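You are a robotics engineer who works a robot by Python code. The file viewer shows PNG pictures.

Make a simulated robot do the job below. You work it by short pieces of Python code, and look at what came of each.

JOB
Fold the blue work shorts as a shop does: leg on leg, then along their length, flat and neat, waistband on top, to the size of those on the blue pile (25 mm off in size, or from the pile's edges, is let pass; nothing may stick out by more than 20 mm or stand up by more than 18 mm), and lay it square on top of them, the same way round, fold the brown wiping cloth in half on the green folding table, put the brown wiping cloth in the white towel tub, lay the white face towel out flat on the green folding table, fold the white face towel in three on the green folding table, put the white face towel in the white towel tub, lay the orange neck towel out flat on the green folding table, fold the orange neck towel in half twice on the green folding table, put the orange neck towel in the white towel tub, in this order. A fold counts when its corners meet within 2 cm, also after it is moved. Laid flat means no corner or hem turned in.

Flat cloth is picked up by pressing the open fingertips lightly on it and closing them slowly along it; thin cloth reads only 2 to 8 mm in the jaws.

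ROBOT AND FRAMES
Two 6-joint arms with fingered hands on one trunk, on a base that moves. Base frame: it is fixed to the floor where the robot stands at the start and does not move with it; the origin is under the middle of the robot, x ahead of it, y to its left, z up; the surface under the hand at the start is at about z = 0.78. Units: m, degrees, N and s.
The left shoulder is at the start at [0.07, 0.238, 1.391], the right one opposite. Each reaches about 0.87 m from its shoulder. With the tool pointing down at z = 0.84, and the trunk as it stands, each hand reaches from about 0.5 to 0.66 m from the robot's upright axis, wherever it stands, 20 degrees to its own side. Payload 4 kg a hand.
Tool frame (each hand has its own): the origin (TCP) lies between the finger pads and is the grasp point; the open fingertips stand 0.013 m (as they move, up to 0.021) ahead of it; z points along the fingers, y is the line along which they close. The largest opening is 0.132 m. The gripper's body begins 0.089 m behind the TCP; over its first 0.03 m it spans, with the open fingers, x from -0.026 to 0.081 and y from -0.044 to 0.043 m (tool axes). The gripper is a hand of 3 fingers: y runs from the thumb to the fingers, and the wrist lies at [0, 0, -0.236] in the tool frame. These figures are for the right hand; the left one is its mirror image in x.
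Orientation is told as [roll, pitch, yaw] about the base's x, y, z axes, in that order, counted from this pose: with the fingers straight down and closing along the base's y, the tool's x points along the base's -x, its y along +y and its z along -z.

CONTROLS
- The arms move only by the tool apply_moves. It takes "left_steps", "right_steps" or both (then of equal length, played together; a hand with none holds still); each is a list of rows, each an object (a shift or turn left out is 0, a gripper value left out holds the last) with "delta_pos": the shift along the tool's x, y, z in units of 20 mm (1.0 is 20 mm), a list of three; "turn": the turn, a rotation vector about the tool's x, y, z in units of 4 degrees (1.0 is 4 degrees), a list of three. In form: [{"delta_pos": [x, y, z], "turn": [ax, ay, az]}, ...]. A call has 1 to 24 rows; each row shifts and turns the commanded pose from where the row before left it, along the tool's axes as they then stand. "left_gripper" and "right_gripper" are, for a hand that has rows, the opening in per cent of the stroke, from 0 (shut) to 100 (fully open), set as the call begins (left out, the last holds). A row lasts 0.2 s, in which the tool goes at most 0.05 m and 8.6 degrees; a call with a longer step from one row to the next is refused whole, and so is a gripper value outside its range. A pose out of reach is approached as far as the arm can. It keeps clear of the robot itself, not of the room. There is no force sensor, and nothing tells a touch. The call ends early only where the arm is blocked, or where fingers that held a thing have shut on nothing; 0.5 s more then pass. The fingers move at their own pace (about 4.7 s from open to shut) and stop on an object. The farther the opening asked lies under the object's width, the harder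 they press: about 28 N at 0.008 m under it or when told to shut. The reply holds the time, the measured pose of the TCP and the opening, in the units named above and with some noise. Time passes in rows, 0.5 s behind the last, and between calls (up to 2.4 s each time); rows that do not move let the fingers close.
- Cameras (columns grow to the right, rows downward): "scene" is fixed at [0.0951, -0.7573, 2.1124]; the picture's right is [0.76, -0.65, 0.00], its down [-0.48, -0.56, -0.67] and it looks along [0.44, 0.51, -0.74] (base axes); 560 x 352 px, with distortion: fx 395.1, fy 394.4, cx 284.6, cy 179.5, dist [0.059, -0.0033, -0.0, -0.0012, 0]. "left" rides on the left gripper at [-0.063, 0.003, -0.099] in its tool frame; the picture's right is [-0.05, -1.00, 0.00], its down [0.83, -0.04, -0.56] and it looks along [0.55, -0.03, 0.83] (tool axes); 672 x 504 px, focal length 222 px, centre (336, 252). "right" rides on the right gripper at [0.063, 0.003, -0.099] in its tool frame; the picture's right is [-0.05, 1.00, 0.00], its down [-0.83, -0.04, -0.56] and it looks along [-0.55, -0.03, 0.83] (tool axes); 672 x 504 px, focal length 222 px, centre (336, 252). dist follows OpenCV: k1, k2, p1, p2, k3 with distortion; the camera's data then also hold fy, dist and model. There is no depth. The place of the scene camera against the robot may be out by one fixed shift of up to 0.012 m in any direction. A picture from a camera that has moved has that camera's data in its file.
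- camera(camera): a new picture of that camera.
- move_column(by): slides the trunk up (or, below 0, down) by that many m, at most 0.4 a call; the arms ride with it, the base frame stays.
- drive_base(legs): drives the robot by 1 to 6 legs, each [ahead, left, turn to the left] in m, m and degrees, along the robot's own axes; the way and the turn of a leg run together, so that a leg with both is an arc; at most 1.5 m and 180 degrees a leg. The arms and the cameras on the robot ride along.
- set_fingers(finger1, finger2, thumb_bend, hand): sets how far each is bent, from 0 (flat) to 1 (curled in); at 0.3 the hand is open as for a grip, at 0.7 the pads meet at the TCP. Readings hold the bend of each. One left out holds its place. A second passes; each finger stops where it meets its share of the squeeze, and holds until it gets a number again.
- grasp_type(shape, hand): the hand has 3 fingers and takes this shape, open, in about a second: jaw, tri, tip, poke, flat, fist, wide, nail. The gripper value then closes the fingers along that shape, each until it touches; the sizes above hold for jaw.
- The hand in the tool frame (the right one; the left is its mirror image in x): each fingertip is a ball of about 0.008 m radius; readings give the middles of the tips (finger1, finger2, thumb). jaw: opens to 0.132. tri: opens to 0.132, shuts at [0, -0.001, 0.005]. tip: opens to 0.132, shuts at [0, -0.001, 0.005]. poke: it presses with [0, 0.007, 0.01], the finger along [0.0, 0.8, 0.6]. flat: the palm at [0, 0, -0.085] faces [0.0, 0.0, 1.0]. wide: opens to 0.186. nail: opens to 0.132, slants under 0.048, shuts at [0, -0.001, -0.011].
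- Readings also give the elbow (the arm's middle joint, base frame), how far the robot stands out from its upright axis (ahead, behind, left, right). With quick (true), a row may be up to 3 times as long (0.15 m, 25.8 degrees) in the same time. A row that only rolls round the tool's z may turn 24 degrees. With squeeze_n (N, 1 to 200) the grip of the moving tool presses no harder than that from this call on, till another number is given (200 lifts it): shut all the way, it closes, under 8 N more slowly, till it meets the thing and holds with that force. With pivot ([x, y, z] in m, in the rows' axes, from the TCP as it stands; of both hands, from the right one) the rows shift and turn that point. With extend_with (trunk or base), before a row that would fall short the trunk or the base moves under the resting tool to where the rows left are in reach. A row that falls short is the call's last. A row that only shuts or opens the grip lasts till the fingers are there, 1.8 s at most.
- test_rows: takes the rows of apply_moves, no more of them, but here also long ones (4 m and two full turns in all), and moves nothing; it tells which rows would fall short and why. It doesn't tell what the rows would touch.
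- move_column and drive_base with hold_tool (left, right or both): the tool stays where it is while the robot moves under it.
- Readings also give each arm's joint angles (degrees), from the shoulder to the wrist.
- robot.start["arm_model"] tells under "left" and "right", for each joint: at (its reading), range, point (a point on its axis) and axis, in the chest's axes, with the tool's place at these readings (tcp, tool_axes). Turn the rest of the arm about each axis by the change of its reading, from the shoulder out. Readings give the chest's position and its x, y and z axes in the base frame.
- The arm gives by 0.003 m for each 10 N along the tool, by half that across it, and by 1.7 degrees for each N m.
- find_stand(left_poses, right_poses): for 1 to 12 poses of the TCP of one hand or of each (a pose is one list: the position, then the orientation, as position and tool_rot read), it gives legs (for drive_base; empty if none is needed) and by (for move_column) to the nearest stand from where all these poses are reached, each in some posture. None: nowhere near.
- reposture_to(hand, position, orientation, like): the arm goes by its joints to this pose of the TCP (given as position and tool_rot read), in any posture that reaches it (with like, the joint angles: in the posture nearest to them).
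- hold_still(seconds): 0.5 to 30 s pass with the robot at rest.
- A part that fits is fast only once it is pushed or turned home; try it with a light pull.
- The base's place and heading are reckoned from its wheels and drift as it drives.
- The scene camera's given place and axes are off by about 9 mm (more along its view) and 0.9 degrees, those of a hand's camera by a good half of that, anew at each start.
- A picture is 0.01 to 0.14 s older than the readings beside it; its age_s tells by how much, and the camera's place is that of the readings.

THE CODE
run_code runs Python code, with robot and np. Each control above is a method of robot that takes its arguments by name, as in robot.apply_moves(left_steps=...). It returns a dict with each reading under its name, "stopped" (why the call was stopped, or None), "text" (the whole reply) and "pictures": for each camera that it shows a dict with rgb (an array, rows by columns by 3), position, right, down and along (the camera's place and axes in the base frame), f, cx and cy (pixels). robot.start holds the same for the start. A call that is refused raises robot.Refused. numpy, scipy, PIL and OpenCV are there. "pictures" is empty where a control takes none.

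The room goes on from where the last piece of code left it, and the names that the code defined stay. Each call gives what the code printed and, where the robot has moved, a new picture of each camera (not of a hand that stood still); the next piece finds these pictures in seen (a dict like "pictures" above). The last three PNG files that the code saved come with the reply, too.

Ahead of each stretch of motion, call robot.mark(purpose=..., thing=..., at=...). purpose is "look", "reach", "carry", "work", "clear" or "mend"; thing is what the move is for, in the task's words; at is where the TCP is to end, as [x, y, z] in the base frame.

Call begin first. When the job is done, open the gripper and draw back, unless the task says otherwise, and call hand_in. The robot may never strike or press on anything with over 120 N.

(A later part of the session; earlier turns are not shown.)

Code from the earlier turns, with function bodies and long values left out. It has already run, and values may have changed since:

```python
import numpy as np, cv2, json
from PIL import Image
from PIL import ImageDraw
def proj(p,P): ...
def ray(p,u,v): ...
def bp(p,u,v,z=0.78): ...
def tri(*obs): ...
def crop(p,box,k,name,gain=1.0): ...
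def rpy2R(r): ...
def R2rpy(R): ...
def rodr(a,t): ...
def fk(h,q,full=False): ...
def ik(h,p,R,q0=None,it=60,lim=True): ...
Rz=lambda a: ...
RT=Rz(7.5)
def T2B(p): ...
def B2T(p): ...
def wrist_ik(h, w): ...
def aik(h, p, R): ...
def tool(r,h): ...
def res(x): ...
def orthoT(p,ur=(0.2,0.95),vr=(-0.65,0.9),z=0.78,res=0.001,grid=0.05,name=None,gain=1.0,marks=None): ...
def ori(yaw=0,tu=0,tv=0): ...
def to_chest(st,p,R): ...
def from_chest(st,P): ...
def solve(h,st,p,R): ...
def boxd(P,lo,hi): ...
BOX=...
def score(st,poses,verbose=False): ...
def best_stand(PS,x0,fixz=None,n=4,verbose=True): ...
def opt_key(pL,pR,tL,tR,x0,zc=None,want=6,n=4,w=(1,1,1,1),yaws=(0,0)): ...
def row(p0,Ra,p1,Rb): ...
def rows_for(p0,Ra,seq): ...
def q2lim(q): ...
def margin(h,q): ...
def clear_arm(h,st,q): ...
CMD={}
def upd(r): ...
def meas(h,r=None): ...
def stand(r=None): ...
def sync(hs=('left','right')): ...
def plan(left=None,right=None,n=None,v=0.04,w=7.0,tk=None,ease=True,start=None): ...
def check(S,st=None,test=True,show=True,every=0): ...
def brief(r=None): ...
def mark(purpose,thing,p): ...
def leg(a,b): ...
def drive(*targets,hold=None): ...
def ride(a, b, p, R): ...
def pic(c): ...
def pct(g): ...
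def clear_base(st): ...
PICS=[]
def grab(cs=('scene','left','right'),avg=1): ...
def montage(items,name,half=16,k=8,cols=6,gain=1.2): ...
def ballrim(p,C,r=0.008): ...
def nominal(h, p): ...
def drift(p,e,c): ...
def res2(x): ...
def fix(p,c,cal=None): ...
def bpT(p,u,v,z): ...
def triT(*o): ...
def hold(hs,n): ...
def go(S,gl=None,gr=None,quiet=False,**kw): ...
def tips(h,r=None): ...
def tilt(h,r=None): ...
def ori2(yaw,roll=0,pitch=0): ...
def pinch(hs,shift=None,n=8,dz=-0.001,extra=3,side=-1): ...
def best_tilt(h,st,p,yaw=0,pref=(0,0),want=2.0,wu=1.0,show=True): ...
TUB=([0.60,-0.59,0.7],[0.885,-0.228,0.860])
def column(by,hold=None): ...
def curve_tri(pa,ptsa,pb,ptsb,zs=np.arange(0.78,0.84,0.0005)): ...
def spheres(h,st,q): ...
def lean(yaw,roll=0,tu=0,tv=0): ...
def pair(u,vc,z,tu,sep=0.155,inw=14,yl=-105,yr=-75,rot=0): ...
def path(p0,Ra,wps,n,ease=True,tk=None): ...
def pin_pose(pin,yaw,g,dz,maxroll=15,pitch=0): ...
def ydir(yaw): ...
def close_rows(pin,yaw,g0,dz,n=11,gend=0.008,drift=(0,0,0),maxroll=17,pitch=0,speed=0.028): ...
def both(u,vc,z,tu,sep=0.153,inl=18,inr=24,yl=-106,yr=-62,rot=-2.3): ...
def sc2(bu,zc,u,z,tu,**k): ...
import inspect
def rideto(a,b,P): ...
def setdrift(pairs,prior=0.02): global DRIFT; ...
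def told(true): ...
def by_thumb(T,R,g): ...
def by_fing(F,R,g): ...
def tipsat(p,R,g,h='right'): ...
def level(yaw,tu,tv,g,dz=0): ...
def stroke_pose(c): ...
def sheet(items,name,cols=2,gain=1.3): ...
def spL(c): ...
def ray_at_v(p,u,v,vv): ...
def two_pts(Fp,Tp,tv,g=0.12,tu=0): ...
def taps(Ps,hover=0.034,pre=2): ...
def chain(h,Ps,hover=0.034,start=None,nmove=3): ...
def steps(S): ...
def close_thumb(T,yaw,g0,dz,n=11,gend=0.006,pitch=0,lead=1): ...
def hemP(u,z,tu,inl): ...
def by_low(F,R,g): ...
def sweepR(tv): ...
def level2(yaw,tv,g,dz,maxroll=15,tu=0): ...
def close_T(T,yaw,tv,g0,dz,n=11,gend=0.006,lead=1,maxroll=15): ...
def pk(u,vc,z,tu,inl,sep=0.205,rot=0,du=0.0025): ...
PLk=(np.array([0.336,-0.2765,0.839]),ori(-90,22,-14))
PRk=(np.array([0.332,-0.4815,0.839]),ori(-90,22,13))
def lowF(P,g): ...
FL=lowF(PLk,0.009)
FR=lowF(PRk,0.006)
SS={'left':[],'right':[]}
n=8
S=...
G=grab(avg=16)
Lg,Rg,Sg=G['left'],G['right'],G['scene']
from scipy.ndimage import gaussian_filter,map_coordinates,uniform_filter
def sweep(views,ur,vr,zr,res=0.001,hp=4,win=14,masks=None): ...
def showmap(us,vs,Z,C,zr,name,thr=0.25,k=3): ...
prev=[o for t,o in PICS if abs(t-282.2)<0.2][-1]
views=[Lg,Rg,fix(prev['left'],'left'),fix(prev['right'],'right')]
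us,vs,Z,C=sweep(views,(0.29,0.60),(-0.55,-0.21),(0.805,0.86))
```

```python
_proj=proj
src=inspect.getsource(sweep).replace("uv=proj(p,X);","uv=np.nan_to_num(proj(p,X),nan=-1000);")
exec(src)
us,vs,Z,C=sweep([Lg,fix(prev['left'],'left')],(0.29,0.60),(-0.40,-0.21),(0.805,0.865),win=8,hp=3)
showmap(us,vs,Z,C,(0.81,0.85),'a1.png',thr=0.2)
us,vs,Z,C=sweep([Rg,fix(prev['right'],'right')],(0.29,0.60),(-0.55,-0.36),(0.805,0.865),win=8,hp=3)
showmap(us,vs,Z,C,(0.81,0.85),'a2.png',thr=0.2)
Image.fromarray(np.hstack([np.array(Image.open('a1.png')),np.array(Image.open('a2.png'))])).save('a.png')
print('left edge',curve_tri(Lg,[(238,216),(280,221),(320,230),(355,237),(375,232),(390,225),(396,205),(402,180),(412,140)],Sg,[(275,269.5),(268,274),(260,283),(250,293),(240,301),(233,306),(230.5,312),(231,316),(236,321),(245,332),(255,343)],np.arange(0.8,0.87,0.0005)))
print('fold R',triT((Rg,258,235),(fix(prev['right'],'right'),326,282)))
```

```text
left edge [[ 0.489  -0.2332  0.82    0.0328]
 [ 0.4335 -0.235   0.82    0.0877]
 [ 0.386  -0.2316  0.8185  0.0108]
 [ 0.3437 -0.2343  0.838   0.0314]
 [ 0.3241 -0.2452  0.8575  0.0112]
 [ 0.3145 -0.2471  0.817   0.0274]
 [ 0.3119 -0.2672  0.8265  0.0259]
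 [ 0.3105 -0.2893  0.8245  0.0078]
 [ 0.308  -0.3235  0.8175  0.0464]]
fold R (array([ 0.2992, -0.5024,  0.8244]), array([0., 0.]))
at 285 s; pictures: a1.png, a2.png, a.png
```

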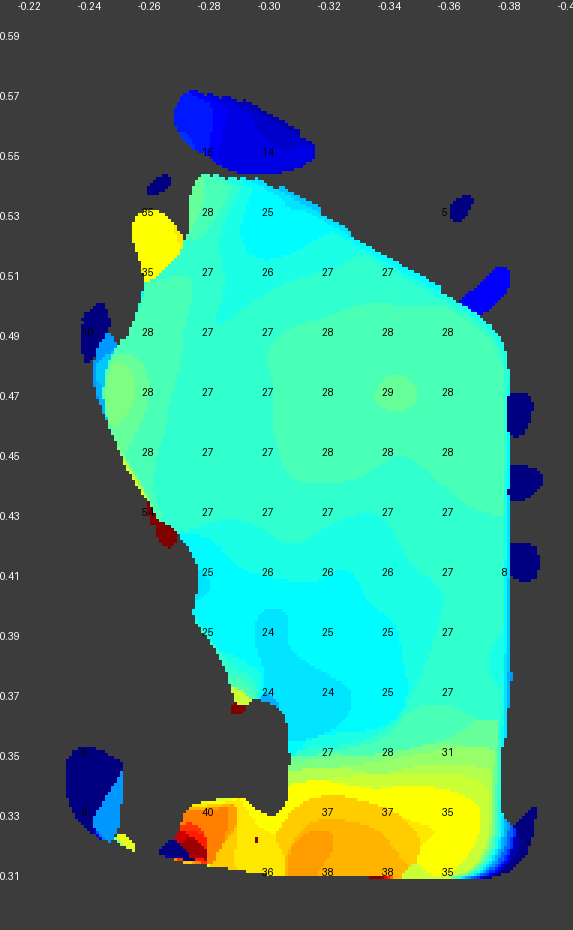

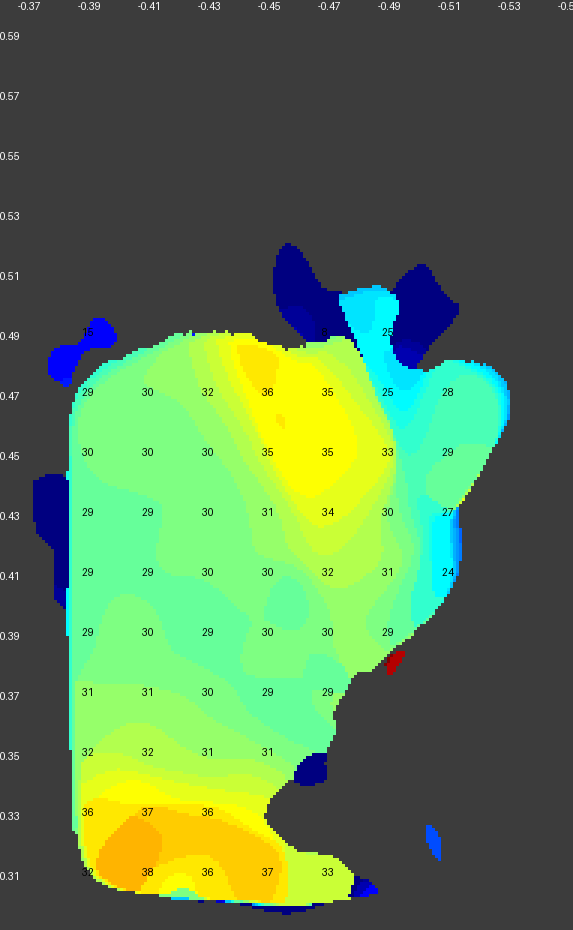

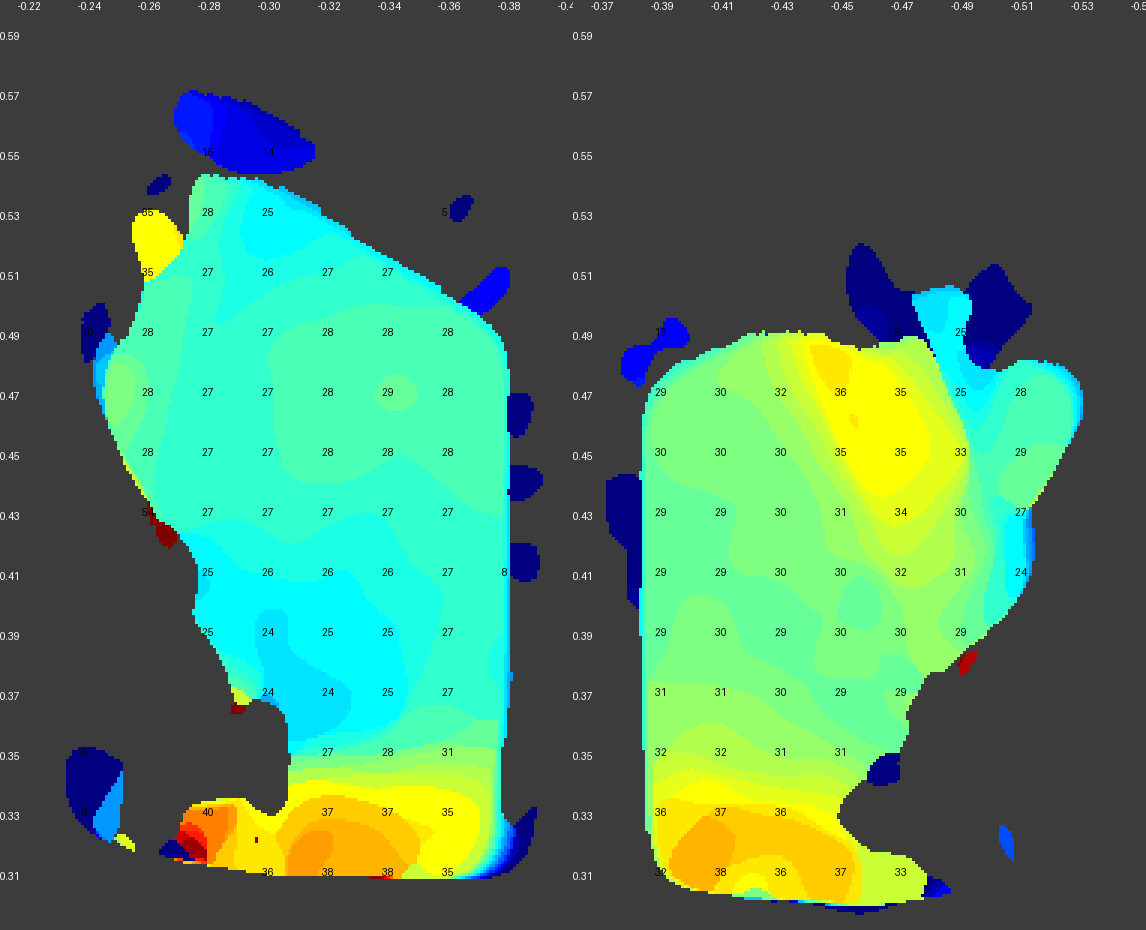

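```python
gq=0.10
PL=[by_low([0.328,-0.251,0.828],ori(-90,8,-16),gq)]; PR=[by_low([0.321,-0.425,0.828],ori(-90,8,20),gq)]
def tapseq(h,P,end,n1=5,n2=5,hover=0.03):
    p,R=P; rows=path(*CMD[h],[(p+[0,0,hover],R)],n1,True,None)
    rows+=[(p+[0,0,0.012],R),(p+[0,0,0.002],R),(p,R),(p,R),(p+[0,0,0.012],R)]
    rows+=path(*rows[-1],[(p+[0,0,hover+0.01],R)]+list(end),n2,True,None)
    return rows
S={'left':tapseq('left',PL[0],[(np.array([0.31,-0.17,0.92]),ori(-90,12,-10))],n2=12),'right':tapseq('right',PR[0],[(np.array([0.36,-0.51,0.93]),ori(-10,22,6))],n2=12)}
print(steps(S))
if check(S,every=7) and max(v[1] for v in steps(S).values())<8.6:
    mark('work','blue work shorts',PL[0][0])
    r=go(S)
```

```text
{'left': (np.float64(0.027), np.float64(2.8)), 'right': (np.float64(0.037), np.float64(10.4))}
0 left [ 0.331 -0.252  0.921] [ 42.  -6.  71.  12. -96.   6.]
0 right [ 0.33  -0.489  0.921] [ 42.  -6.  72.  12. -96.   7.]
7 left [ 0.27  -0.262  0.828] [ 33.  -8.  71.   9. -95.   5.]
7 right [ 0.263 -0.414  0.829] [ 32. -15.  70.   6. -93.   8.]
14 left [ 0.273 -0.255  0.888] [  36.   -9.   78.    7. -104.    6.]
14 right [ 0.275 -0.426  0.905] [  37.  -18.   77.   -3. -103.  -19.]
21 left [ 0.31 -0.17  0.92] [  42.    1.   74.   11. -104.    3.]
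21 right [ 0.36 -0.51  0.93] [ 45.  -9.  69.  -3. -91. -75.]
rows 22 tight: {'left j2': (5.53, 13), 'right j2': (-3.12, 14), 'left j5': (9.344, 17)}
right hand would fall short: row 5, 6, 7, 8, 9, 10, 11, 12, 13, 14, 15, 16, 17 (row 5: the arm would meet the robot's body; short by 0.011 m and 1.0 degrees; another posture of the arm reaches the last pose; with extend_with the robot looks for a place from which the rows are in reach)
at 285 s; pictures: scene
```

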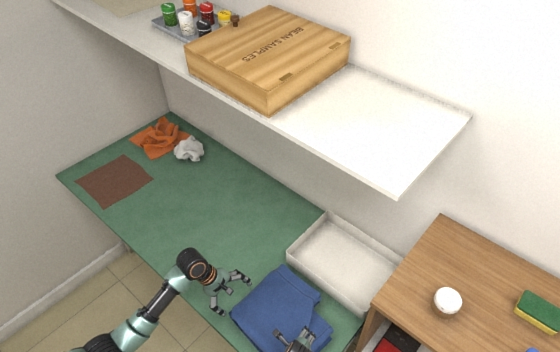

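```python
PR=[by_low([0.321,-0.44,0.828],ori(-90,4,31),gq)]
S={'left':tapseq('left',PL[0],[(np.array([0.31,-0.17,0.92]),ori(-90,12,-10))],n2=16),'right':tapseq('right',PR[0],[(np.array([0.32,-0.485,0.895]),ori(-55,12,20)),(np.array([0.375,-0.515,0.90]),ori(0,22,3))],n2=16)}
print(steps(S))
if check(S,every=7) and max(v[1] for v in steps(S).values())<8.6:
    mark('work','blue work shorts',PL[0][0])
    r=go(S,gr=pct(0.10))
```

```text
{'left': (np.float64(0.027), np.float64(2.8)), 'right': (np.float64(0.033), np.float64(10.2))}
0 left [ 0.331 -0.252  0.921] [ 42.  -6.  71.  12. -96.   6.]
0 right [ 0.33  -0.491  0.921] [ 42.  -5.  71.  15. -96.   7.]
7 left [ 0.27  -0.262  0.828] [ 33.  -8.  71.   9. -95.   5.]
7 right [ 0.263 -0.431  0.835] [ 34.  -7.  66.  25. -94.   7.]
14 left [ 0.271 -0.261  0.876] [  35.   -9.   77.    8. -102.    7.]
14 right [ 0.281 -0.45   0.889] [  38.   -7.   72.   19. -100.   -6.]
21 left [ 0.295 -0.204  0.917] [  40.   -3.   77.    9. -105.    5.]
21 right [ 0.357 -0.508  0.899] [ 47.  -8.  60.   1. -90. -65.]
25 left [ 0.31 -0.17  0.92] [  42.    1.   74.   11. -104.    3.]
25 right [ 0.375 -0.515  0.9  ] [ 46.  -9.  60.  -6. -85. -85.]
rows 26 tight: {'left j2': (5.536, 14), 'right j2': (6.786, 12), 'left j5': (9.364, 20)}
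every row is in reach
at 285 s; pictures: scene
```

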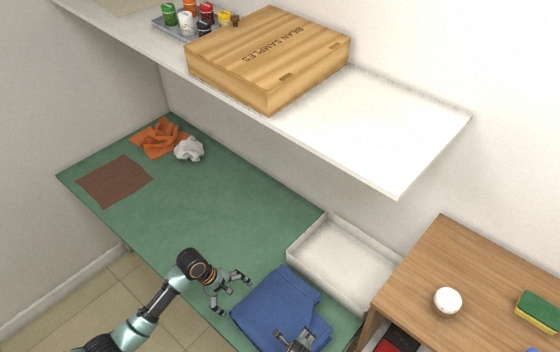

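```python
import inspect
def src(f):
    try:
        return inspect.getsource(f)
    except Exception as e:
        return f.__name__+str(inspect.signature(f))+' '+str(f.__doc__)
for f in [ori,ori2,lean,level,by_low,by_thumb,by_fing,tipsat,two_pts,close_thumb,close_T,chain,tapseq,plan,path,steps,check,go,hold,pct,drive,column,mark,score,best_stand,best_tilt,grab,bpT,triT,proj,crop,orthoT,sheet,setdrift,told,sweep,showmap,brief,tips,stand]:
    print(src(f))
brief()
G=grab(['scene','left','right'])
print(type(G), G.keys() if hasattr(G,'keys') else len(G))
```

```text
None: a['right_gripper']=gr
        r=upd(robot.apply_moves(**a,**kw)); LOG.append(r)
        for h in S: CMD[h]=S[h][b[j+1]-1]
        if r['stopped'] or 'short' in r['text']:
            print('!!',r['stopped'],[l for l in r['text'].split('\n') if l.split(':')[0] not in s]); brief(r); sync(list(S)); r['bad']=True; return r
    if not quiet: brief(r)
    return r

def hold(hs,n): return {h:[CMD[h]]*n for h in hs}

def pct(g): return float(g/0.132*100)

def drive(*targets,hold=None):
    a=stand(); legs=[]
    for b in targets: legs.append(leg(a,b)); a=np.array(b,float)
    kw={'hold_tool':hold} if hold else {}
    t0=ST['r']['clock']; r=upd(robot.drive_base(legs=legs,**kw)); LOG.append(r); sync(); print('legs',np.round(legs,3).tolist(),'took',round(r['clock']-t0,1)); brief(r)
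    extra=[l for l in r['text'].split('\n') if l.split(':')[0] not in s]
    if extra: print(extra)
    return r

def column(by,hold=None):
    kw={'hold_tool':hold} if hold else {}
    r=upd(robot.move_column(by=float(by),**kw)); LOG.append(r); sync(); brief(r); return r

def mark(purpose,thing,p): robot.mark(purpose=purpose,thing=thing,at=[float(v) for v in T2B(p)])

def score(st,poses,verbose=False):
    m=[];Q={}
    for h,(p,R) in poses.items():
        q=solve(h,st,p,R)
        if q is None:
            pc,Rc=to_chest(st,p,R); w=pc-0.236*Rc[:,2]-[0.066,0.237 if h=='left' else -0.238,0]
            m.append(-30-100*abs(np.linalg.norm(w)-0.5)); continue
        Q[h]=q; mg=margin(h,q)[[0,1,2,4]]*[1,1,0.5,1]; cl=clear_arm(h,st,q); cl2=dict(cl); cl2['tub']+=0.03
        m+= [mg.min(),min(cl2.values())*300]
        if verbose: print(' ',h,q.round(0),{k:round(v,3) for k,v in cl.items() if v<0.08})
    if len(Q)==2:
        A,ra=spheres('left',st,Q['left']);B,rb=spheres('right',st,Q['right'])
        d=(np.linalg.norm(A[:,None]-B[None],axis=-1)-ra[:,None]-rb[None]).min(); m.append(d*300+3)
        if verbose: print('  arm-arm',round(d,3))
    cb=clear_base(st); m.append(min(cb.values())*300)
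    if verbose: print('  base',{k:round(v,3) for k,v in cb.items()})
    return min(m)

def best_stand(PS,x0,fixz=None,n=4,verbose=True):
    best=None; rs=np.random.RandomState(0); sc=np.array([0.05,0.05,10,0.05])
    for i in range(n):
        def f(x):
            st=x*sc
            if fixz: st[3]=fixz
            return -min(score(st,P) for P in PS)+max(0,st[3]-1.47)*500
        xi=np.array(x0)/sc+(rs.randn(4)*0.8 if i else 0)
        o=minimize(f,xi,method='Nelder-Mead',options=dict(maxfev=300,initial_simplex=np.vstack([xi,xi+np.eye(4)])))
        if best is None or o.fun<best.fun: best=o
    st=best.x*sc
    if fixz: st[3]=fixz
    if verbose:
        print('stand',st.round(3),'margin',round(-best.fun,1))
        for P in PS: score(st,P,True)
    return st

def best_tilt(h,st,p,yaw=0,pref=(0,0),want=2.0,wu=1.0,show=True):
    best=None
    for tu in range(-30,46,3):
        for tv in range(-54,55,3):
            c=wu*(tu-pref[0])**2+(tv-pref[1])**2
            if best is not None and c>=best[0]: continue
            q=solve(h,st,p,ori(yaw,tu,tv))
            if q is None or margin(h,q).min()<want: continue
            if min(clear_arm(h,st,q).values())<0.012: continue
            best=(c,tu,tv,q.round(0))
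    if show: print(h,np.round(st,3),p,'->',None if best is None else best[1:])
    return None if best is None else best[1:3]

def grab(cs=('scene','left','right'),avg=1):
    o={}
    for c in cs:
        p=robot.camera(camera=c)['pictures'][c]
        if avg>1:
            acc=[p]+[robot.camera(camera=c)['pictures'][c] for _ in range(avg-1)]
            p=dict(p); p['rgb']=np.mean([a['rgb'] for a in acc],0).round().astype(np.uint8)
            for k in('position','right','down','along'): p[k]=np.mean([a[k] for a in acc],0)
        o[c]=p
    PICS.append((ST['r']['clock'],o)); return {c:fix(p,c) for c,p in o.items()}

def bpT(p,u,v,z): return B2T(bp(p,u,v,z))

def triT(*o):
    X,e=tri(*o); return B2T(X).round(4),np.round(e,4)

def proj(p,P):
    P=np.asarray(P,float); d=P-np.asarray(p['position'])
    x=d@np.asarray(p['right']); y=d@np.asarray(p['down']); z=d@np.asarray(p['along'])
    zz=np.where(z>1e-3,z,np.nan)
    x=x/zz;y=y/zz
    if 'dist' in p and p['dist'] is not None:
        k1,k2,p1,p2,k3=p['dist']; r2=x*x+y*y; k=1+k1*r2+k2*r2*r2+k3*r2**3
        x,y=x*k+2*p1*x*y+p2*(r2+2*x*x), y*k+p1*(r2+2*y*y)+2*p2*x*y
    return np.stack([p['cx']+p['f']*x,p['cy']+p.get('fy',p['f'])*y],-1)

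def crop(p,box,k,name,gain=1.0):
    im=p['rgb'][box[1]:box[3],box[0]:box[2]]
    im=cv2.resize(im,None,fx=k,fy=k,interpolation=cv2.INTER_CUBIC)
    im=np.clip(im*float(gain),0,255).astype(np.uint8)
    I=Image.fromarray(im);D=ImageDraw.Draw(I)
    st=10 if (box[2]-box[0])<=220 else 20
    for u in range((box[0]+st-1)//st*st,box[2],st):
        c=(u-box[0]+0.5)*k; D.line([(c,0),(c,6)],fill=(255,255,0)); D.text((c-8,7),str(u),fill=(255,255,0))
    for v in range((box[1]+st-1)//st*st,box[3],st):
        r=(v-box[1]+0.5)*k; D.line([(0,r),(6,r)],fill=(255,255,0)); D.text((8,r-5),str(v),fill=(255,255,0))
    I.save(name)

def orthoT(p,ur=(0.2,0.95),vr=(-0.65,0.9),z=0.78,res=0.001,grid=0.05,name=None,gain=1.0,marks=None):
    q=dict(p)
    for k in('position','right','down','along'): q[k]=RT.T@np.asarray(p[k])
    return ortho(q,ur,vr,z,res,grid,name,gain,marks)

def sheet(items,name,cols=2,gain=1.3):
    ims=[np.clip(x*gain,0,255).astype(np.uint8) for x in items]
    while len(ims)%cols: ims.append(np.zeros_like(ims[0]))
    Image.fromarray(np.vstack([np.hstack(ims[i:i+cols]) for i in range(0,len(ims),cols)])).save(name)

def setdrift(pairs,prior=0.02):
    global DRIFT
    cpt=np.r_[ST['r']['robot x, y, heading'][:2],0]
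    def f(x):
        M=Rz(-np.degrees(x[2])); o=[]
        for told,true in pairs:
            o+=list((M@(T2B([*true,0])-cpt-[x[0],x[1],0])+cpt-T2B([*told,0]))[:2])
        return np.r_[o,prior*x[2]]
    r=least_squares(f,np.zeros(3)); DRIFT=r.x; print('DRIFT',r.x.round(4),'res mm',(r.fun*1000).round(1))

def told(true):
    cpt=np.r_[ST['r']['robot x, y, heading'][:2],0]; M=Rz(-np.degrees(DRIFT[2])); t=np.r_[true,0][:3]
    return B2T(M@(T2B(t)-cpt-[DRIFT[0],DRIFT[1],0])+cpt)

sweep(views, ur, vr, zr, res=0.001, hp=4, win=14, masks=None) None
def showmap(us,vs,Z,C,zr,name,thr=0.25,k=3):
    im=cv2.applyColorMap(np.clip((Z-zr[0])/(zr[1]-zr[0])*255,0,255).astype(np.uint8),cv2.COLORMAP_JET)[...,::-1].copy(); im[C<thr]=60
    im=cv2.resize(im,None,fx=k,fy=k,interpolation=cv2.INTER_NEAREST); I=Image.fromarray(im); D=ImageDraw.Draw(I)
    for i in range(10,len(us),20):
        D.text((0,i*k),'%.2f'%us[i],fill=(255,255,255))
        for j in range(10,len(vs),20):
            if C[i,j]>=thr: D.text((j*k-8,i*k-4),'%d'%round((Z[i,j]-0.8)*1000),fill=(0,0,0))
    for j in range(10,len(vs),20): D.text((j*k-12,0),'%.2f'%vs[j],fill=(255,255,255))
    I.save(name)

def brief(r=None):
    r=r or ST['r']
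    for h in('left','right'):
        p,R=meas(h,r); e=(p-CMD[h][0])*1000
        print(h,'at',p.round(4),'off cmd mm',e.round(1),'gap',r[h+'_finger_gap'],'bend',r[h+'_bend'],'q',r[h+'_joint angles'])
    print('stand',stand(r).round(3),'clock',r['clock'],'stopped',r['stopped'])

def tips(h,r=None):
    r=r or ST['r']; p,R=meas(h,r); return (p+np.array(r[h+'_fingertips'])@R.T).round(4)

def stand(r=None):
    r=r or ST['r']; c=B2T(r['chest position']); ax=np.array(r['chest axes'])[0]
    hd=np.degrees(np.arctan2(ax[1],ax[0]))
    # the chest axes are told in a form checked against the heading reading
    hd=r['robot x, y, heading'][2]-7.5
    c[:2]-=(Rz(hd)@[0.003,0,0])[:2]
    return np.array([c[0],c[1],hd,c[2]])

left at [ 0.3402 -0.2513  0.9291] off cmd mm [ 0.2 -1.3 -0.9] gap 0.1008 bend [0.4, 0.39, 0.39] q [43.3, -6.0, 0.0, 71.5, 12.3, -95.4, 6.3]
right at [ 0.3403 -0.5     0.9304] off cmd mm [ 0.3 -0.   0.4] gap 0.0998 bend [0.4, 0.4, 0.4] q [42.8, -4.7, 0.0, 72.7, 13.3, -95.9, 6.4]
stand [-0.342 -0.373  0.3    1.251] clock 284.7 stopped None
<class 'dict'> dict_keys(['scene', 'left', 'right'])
at 285 s; pictures: none, as the robot has not moved
```

```python
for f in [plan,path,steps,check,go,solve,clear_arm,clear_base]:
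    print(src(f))
Image.fromarray(cv2.resize(G['scene']['rgb'],None,fx=2,fy=2,interpolation=cv2.INTER_CUBIC)).save('s.png')
sheet([G['left']['rgb'],G['right']['rgb']],'h.png')
```

```text
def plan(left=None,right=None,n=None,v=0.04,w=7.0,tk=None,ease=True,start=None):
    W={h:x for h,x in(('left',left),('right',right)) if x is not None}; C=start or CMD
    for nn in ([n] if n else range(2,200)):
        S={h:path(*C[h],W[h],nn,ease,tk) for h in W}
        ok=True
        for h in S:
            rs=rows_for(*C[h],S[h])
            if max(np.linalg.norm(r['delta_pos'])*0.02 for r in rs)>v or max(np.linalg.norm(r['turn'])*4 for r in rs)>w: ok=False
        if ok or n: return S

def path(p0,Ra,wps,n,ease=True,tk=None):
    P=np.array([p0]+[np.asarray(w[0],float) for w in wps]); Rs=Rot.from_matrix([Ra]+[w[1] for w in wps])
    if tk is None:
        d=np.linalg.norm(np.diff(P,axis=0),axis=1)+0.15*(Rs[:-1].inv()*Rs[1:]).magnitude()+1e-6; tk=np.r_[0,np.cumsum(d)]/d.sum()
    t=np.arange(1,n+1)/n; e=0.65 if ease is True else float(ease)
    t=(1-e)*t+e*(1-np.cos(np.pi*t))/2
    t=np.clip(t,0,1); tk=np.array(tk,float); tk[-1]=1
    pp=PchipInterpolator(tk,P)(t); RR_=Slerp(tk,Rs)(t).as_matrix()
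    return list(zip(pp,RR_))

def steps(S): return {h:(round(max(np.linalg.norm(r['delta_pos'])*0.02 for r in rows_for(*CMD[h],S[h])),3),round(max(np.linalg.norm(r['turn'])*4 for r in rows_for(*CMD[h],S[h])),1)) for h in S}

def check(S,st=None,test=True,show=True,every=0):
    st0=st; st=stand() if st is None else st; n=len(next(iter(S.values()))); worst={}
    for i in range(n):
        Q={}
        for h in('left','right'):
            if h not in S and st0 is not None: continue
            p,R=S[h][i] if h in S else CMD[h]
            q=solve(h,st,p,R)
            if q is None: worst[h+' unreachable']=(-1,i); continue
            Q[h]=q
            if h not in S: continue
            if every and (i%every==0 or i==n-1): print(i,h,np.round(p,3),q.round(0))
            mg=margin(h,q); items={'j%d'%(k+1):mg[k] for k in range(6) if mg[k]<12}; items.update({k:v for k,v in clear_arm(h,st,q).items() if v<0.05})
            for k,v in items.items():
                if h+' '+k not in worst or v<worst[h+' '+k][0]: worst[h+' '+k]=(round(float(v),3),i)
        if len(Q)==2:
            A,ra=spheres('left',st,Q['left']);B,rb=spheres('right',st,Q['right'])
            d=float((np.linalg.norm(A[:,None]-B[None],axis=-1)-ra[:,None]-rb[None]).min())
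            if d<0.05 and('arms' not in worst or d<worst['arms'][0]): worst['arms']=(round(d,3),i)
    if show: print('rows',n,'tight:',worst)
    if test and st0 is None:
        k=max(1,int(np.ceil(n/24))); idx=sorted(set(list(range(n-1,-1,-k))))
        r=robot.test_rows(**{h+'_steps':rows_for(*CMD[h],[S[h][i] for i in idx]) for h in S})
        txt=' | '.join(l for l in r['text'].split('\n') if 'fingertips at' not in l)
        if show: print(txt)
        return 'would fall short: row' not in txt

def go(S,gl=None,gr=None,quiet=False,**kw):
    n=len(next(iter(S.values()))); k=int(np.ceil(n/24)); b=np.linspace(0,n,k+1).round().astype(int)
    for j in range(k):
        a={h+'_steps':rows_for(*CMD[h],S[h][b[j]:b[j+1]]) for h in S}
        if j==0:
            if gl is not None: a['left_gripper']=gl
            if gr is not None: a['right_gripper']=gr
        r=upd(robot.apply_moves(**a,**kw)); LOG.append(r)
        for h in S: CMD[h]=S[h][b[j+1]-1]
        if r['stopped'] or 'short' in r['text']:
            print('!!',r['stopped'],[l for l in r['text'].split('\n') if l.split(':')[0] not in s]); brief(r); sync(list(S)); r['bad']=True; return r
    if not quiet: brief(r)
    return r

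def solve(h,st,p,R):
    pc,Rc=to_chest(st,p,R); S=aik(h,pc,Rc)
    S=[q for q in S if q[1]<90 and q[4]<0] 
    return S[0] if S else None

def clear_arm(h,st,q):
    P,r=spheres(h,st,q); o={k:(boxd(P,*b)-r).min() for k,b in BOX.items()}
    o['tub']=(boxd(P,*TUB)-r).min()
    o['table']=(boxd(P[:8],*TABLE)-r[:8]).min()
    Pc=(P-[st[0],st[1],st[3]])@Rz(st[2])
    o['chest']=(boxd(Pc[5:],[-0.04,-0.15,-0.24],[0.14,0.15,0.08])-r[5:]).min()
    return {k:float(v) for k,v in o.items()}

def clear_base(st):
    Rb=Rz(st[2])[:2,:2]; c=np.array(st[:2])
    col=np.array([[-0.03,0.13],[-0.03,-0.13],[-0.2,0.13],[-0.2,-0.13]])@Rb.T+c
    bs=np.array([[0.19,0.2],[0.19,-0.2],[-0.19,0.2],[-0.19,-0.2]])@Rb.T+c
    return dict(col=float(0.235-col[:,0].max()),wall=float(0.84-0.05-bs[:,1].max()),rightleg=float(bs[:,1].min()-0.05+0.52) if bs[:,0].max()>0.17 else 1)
at 285 s; pictures: s.png, h.png
```

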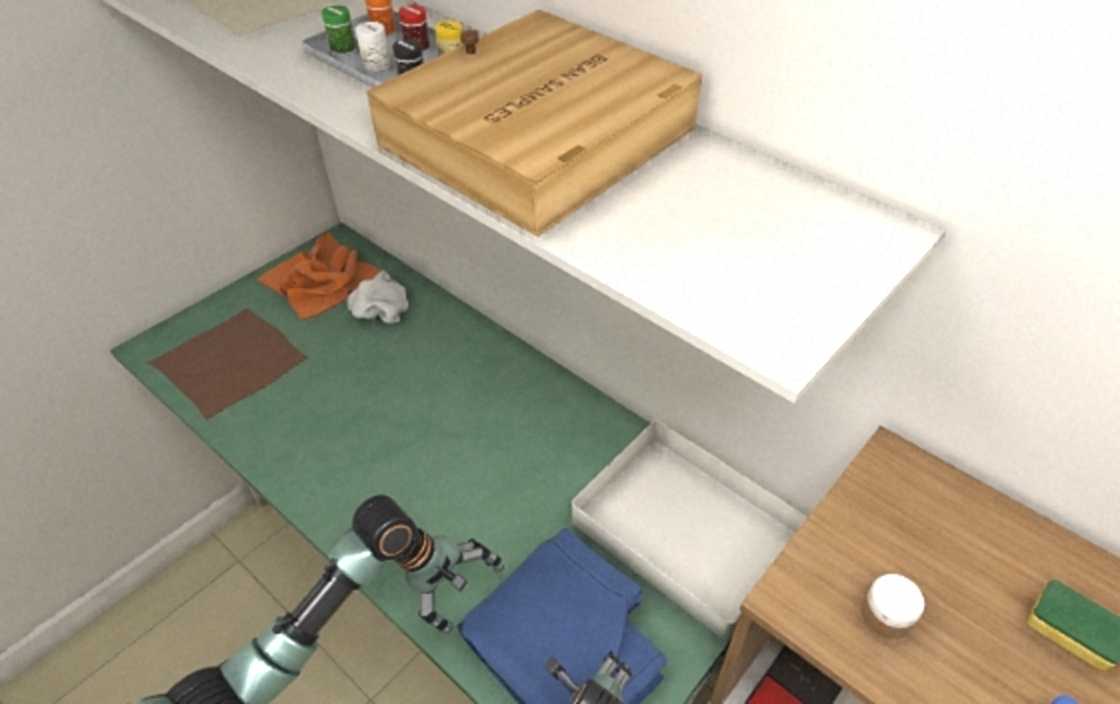

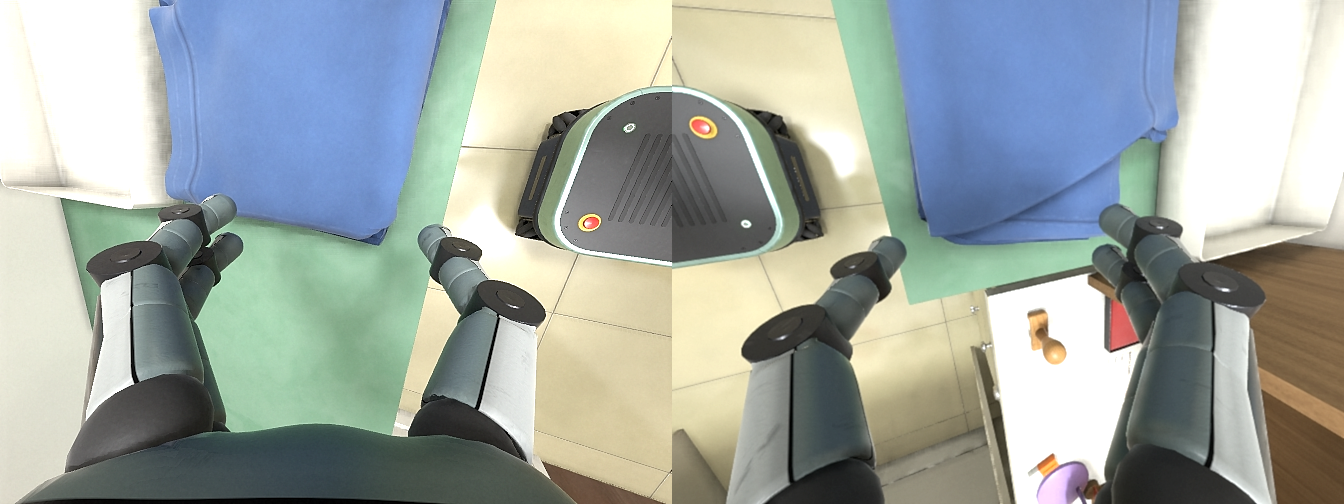

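```python
PL=by_low([0.328,-0.251,0.828],ori(-90,8,-16),0.10); PR=by_low([0.321,-0.44,0.828],ori(-90,4,31),0.10)
for P in (PL,PR): print(P[0].round(3)); print(tipsat(*P,0.10).round(3))
S={'left':tapseq('left',PL,[([0.31,-0.17,0.92],ori(-90,12,-10))],n1=5,n2=16),'right':tapseq('right',PR,[([0.32,-0.485,0.895],ori(-55,12,20)),([0.375,-0.515,0.90],ori(0,22,3))],n1=5,n2=16)}
print(steps(S)); check(S)
print(BOX,TUB)
```

```text
[ 0.27  -0.262  0.828]
[[ 0.328 -0.251  0.828]
 [ 0.328 -0.274  0.835]
 [ 0.213 -0.265  0.816]]
[ 0.263 -0.431  0.835]
[[ 0.321 -0.419  0.84 ]
 [ 0.321 -0.44   0.828]
 [ 0.205 -0.428  0.827]]
{'left': (np.float64(0.027), np.float64(2.8)), 'right': (np.float64(0.033), np.float64(10.2))}
rows 26 tight: {'left j2': (5.536, 14), 'right j2': (6.786, 12), 'left j5': (9.364, 20)}
every row is in reach
{'back': ([0.9, -3, 0], [2, 3, 3]), 'leftwall': ([-3, 0.865, 0], [2, 2, 3]), 'shelf': ([0.54, -0.59, 1.47], [1, 1, 1.8]), 'cab': ([0.48, -2, 0], [1, -0.605, 1.15]), 'bracket': ([0.6, -0.47, 1.45], [0.9, -0.41, 1.5])} ([0.6, -0.59, 0.7], [0.885, -0.228, 0.86])
at 285 s; pictures: scene
```

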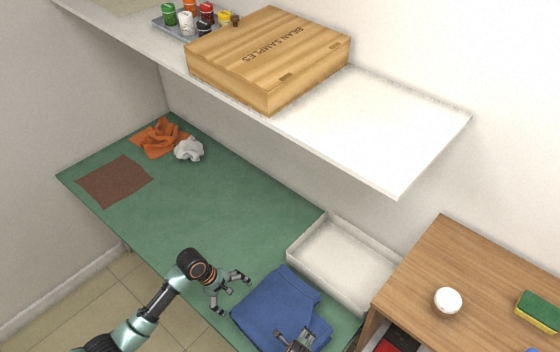

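```python
S={'left':tapseq('left',PL,[([0.31,-0.17,0.92],ori(-90,12,-10))],n1=5,n2=20),'right':tapseq('right',PR,[([0.32,-0.485,0.895],ori(-55,12,20)),([0.375,-0.515,0.90],ori(0,22,3))],n1=5,n2=20)}
st=steps(S); print(st)
for i,r in enumerate(rows_for(*CMD['right'],S['right'])): print(i,round(np.linalg.norm(r['turn'])*4,1),end='; ')
if max(v[1] for v in st.values())<8.5 and check(S):
    mark('work','blue work shorts',PR[0])
    r=go(S)
    G=grab(avg=3)
    sheet([G['left']['rgb'],G['right']['rgb']],'h.png')
```

```text
{'left': (np.float64(0.027), np.float64(2.8)), 'right': (np.float64(0.033), np.float64(8.2))}
0 2.5; 1 4.4; 2 5.1; 3 4.4; 4 2.5; 5 0.0; 6 0.0; 7 0.0; 8 0.0; 9 0.0; 10 0.0; 11 0.0; 12 2.2; 13 4.1; 14 4.7; 15 5.3; 16 5.7; 17 6.1; 18 6.3; 19 6.7; 20 8.2; 21 8.0; 22 7.7; 23 7.3; 24 6.7; 25 6.1; 26 5.3; 27 4.4; 28 3.5; 29 2.6; rows 30 tight: {'left j2': (5.549, 16), 'right j2': (6.766, 13), 'left j5': (9.346, 22)}
every row is in reach
left at [ 0.3099 -0.1712  0.9195] off cmd mm [-0.1 -1.2 -0.5] gap 0.1008 bend [0.4, 0.39, 0.4] q [42.1, 0.3, 0.0, 74.8, 10.8, -104.6, 3.2]
right at [ 0.3756 -0.5142  0.8998] off cmd mm [ 0.6  0.8 -0.2] gap 0.0998 bend [0.4, 0.4, 0.4] q [45.8, -9.5, 0.0, 61.8, -6.1, -85.5, -85.1]
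stand [-0.342 -0.373  0.3    1.251] clock 291.6 stopped None
at 292 s; pictures: scene, right, left, h.png
```

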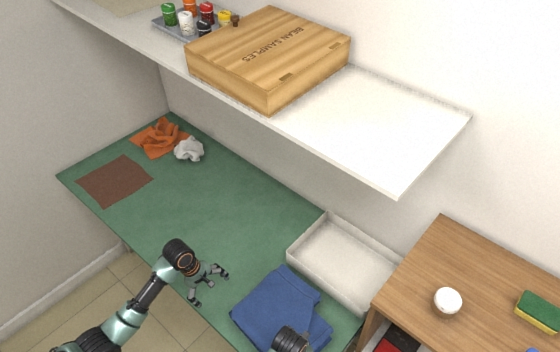

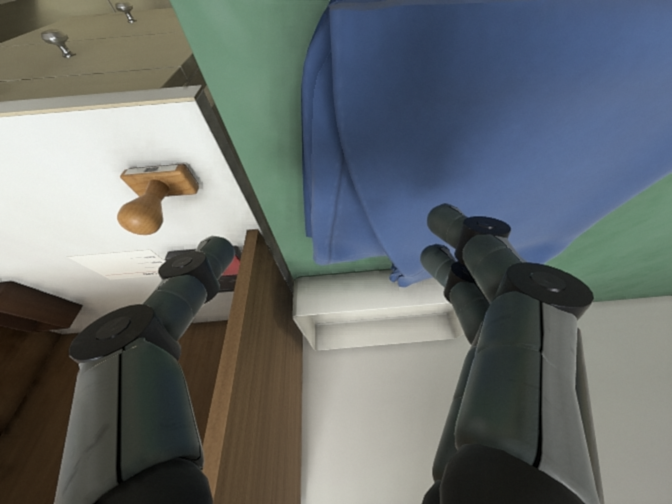

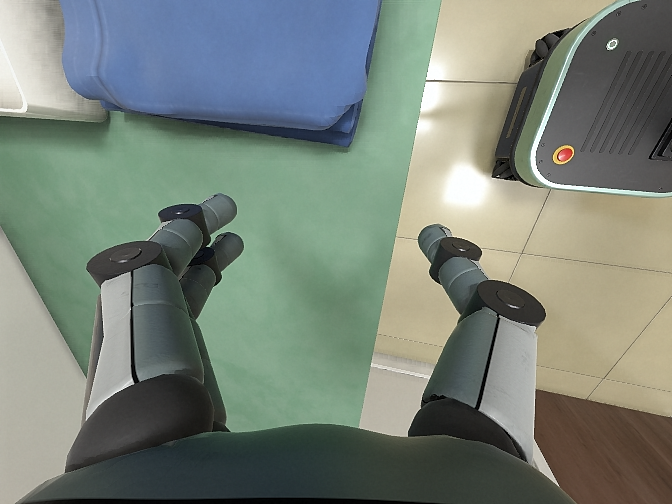

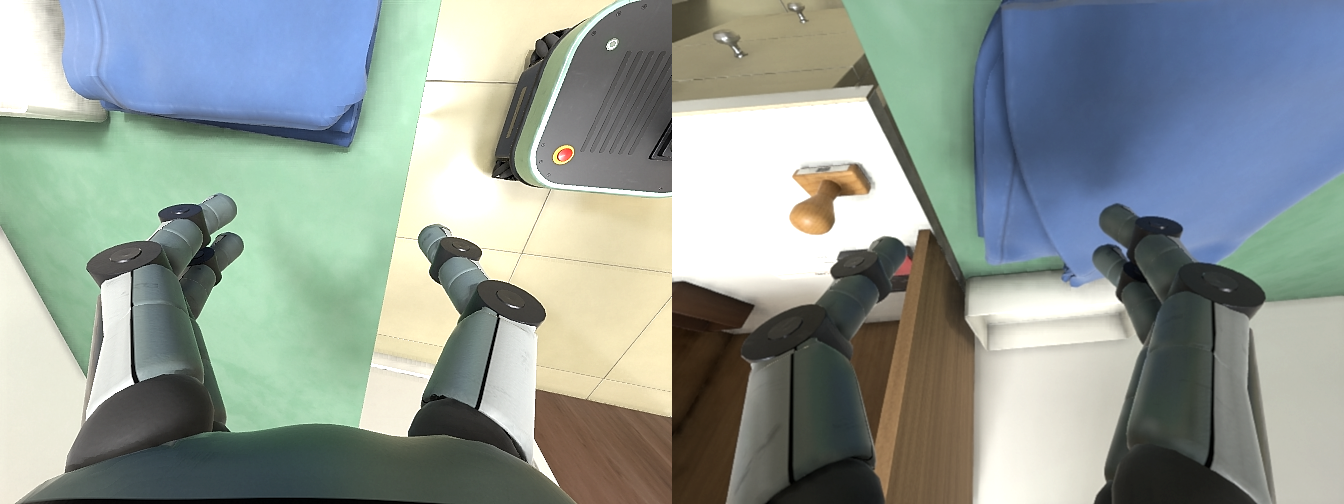

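```python
G_a=G
mark('reach','blue work shorts',[0.547,-0.332,0.90])
r=drive([-0.17,-0.19,0])
G=grab(avg=3); G_b=G
sheet([G['left']['rgb'],G['right']['rgb']],'h.png')
```

```text
legs [[0.172, 0.182, -0.3]] took 2.4
left at [0.4749 0.0077 0.9195] off cmd mm [0. 0. 0.] gap 0.1008 bend [0.4, 0.39, 0.4] q [42.0, 0.2, 0.0, 75.1, 10.4, -104.6, 3.1]
right at [ 0.5392 -0.3359  0.8999] off cmd mm [0. 0. 0.] gap 0.0998 bend [0.4, 0.4, 0.4] q [45.8, -9.5, 0.0, 61.9, -6.1, -85.6, -85.0]
stand [-0.178 -0.191 -0.2    1.251] clock 294.0 stopped None
at 294 s; pictures: scene, right, left, h.png
```

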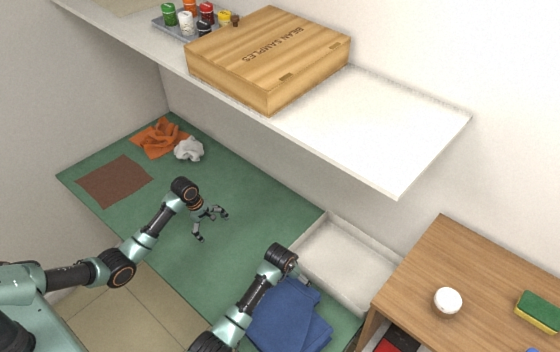

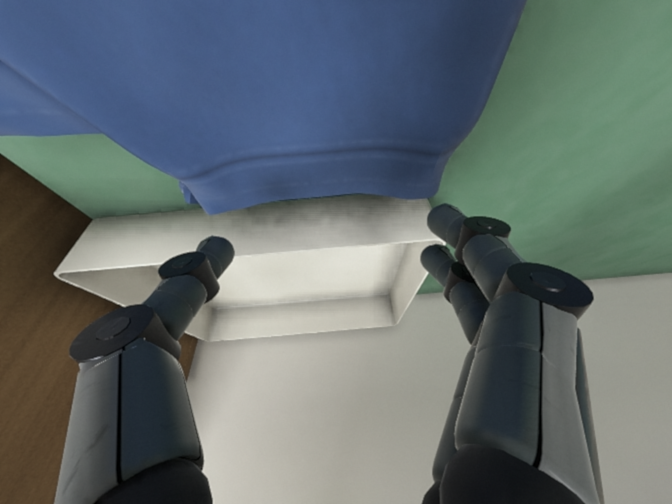

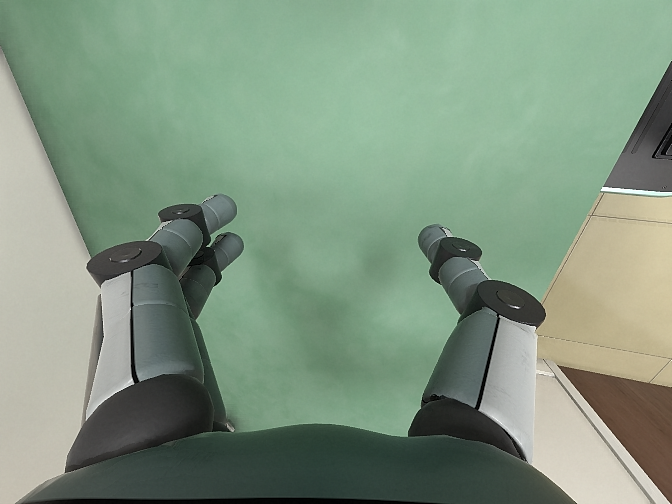

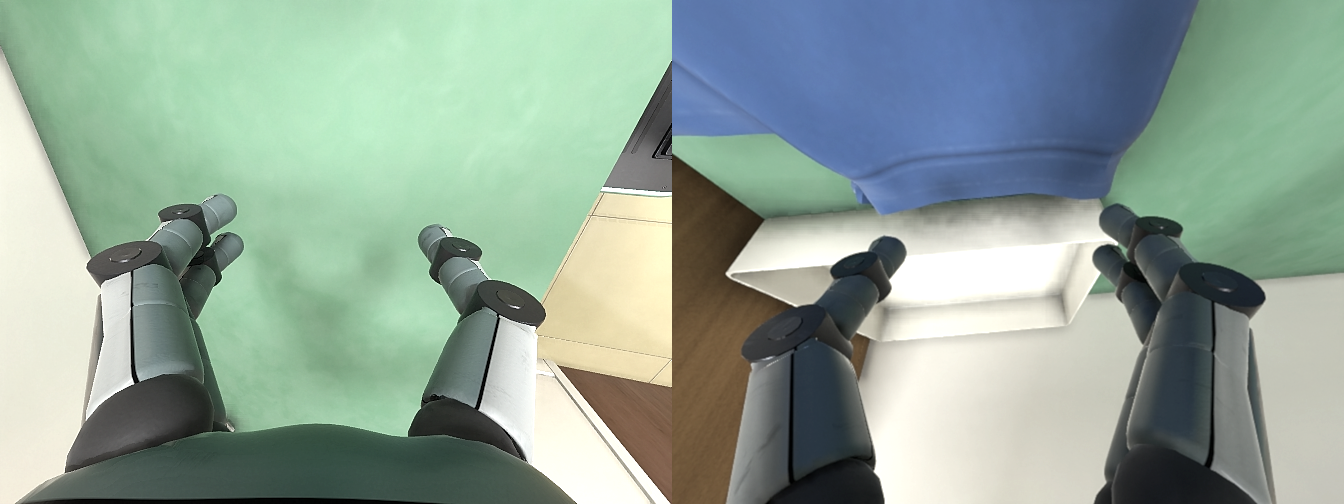

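```python
p=G_b['right']
crop(p,(150,120,470,240),4,'c1.png',1.3)
crop(G_a['left'],(40,20,380,170),4,'c2.png',1.3)
for (x,y,z) in [(437,195,0.845),(210,214,0.838),(187,192,0.825),(447,155,0.84),(330,194,0.83)]:
    print((x,y),bpT(p,x,y,z).round(4))
print(tips('right'))
```

```text
(437, 195) [ 0.5604 -0.2552  0.845 ]
(210, 214) [ 0.566  -0.4264  0.838 ]
(187, 192) [ 0.5539 -0.4409  0.825 ]
(447, 155) [ 0.5317 -0.2566  0.84  ]
(330, 194) [ 0.5637 -0.333   0.83  ]
[[ 0.5286 -0.2767  0.8942]
 [ 0.5517 -0.2778  0.9028]
 [ 0.541  -0.3943  0.8929]]
at 294 s; pictures: c1.png, c2.png
```

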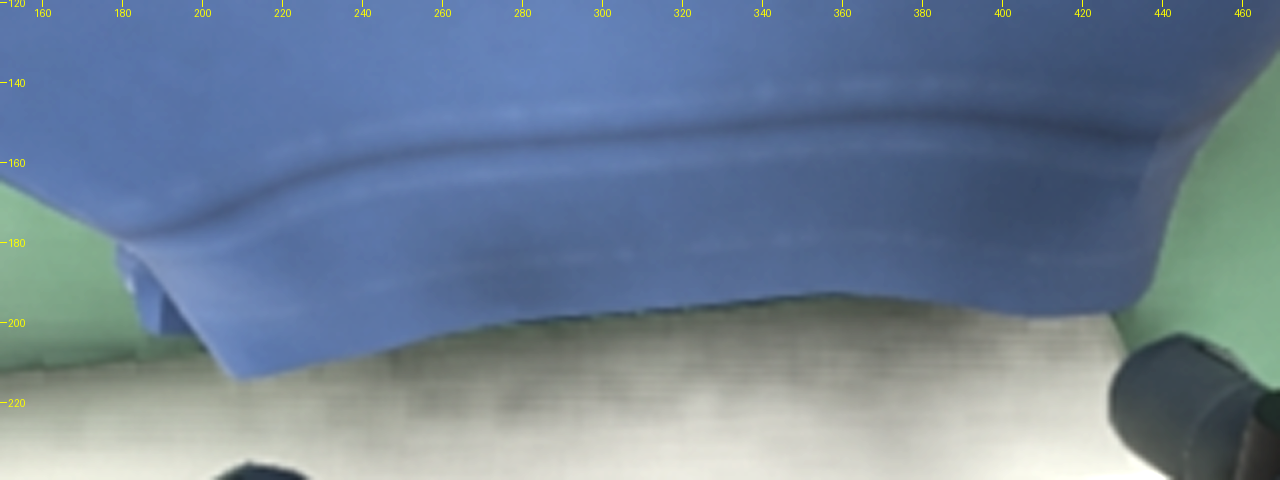

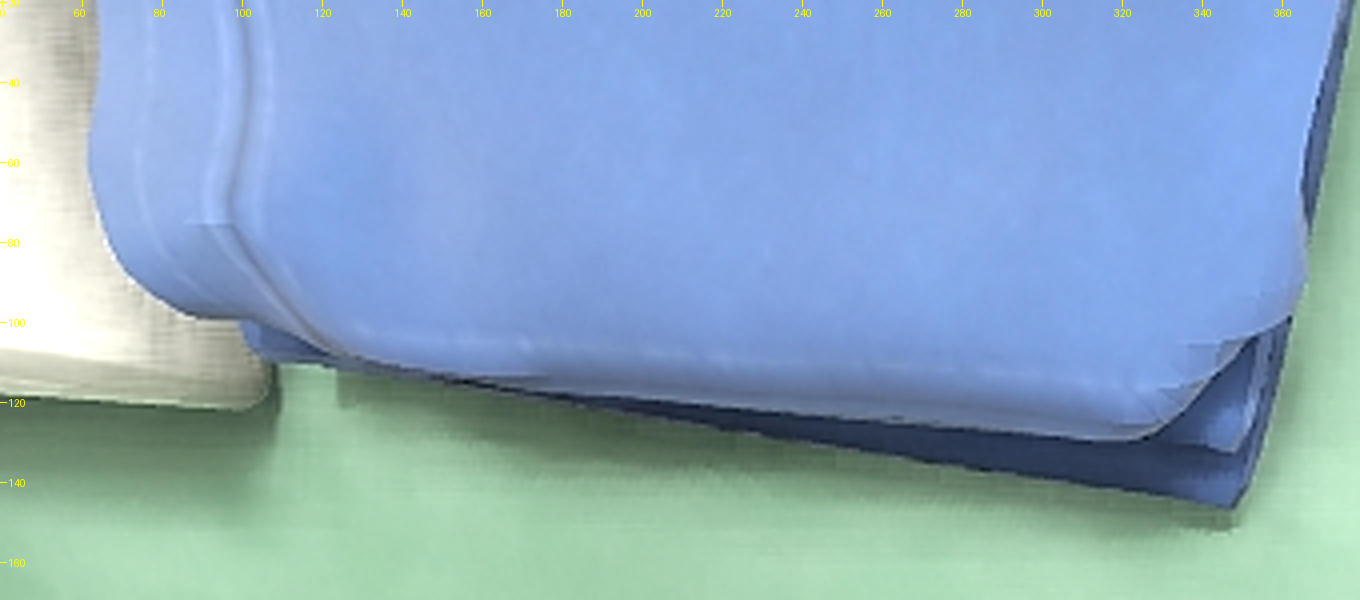

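```python
P=two_pts([0.540,-0.264,0.826],[0.553,-0.412,0.826],0,g=0.132,tu=22)
print(P[0].round(3),tipsat(*P,0.132).round(3))
S={'right':tapseq('right',P,[([0.50,-0.33,0.905],ori(0,16,0))],n1=6,n2=6)}
print(steps(S))
if check(S):
    mark('work','blue work shorts',P[0])
    r=go(S,gr=100)
    G=grab(avg=3); G_c=G
    crop(G['right'],(100,0,572,260),3,'c1.png',1.3)
```

```text
[ 0.55  -0.338  0.832] [[ 0.54  -0.264  0.826]
 [ 0.562 -0.264  0.835]
 [ 0.553 -0.412  0.826]]
{'right': (np.float64(0.019), np.float64(1.9))}
rows 17 tight: {'right j2': (4.438, 16), 'right tub': (0.038, 9)}
every row is in reach
left at [0.4748 0.0076 0.9193] off cmd mm [-0.1 -0.1 -0.2] gap 0.1008 bend [0.4, 0.39, 0.4] q [42.0, 0.2, 0.0, 75.0, 10.4, -104.5, 3.1]
right at [ 0.5002 -0.3306  0.9047] off cmd mm [ 0.2 -0.6 -0.3] gap 0.1318 bend [0.3, 0.29, 0.29] q [43.5, -12.1, 0.0, 67.9, -10.8, -95.5, -85.5]
stand [-0.178 -0.191 -0.2    1.251] clock 297.8 stopped None
at 298 s; pictures: scene, right, c1.png
```

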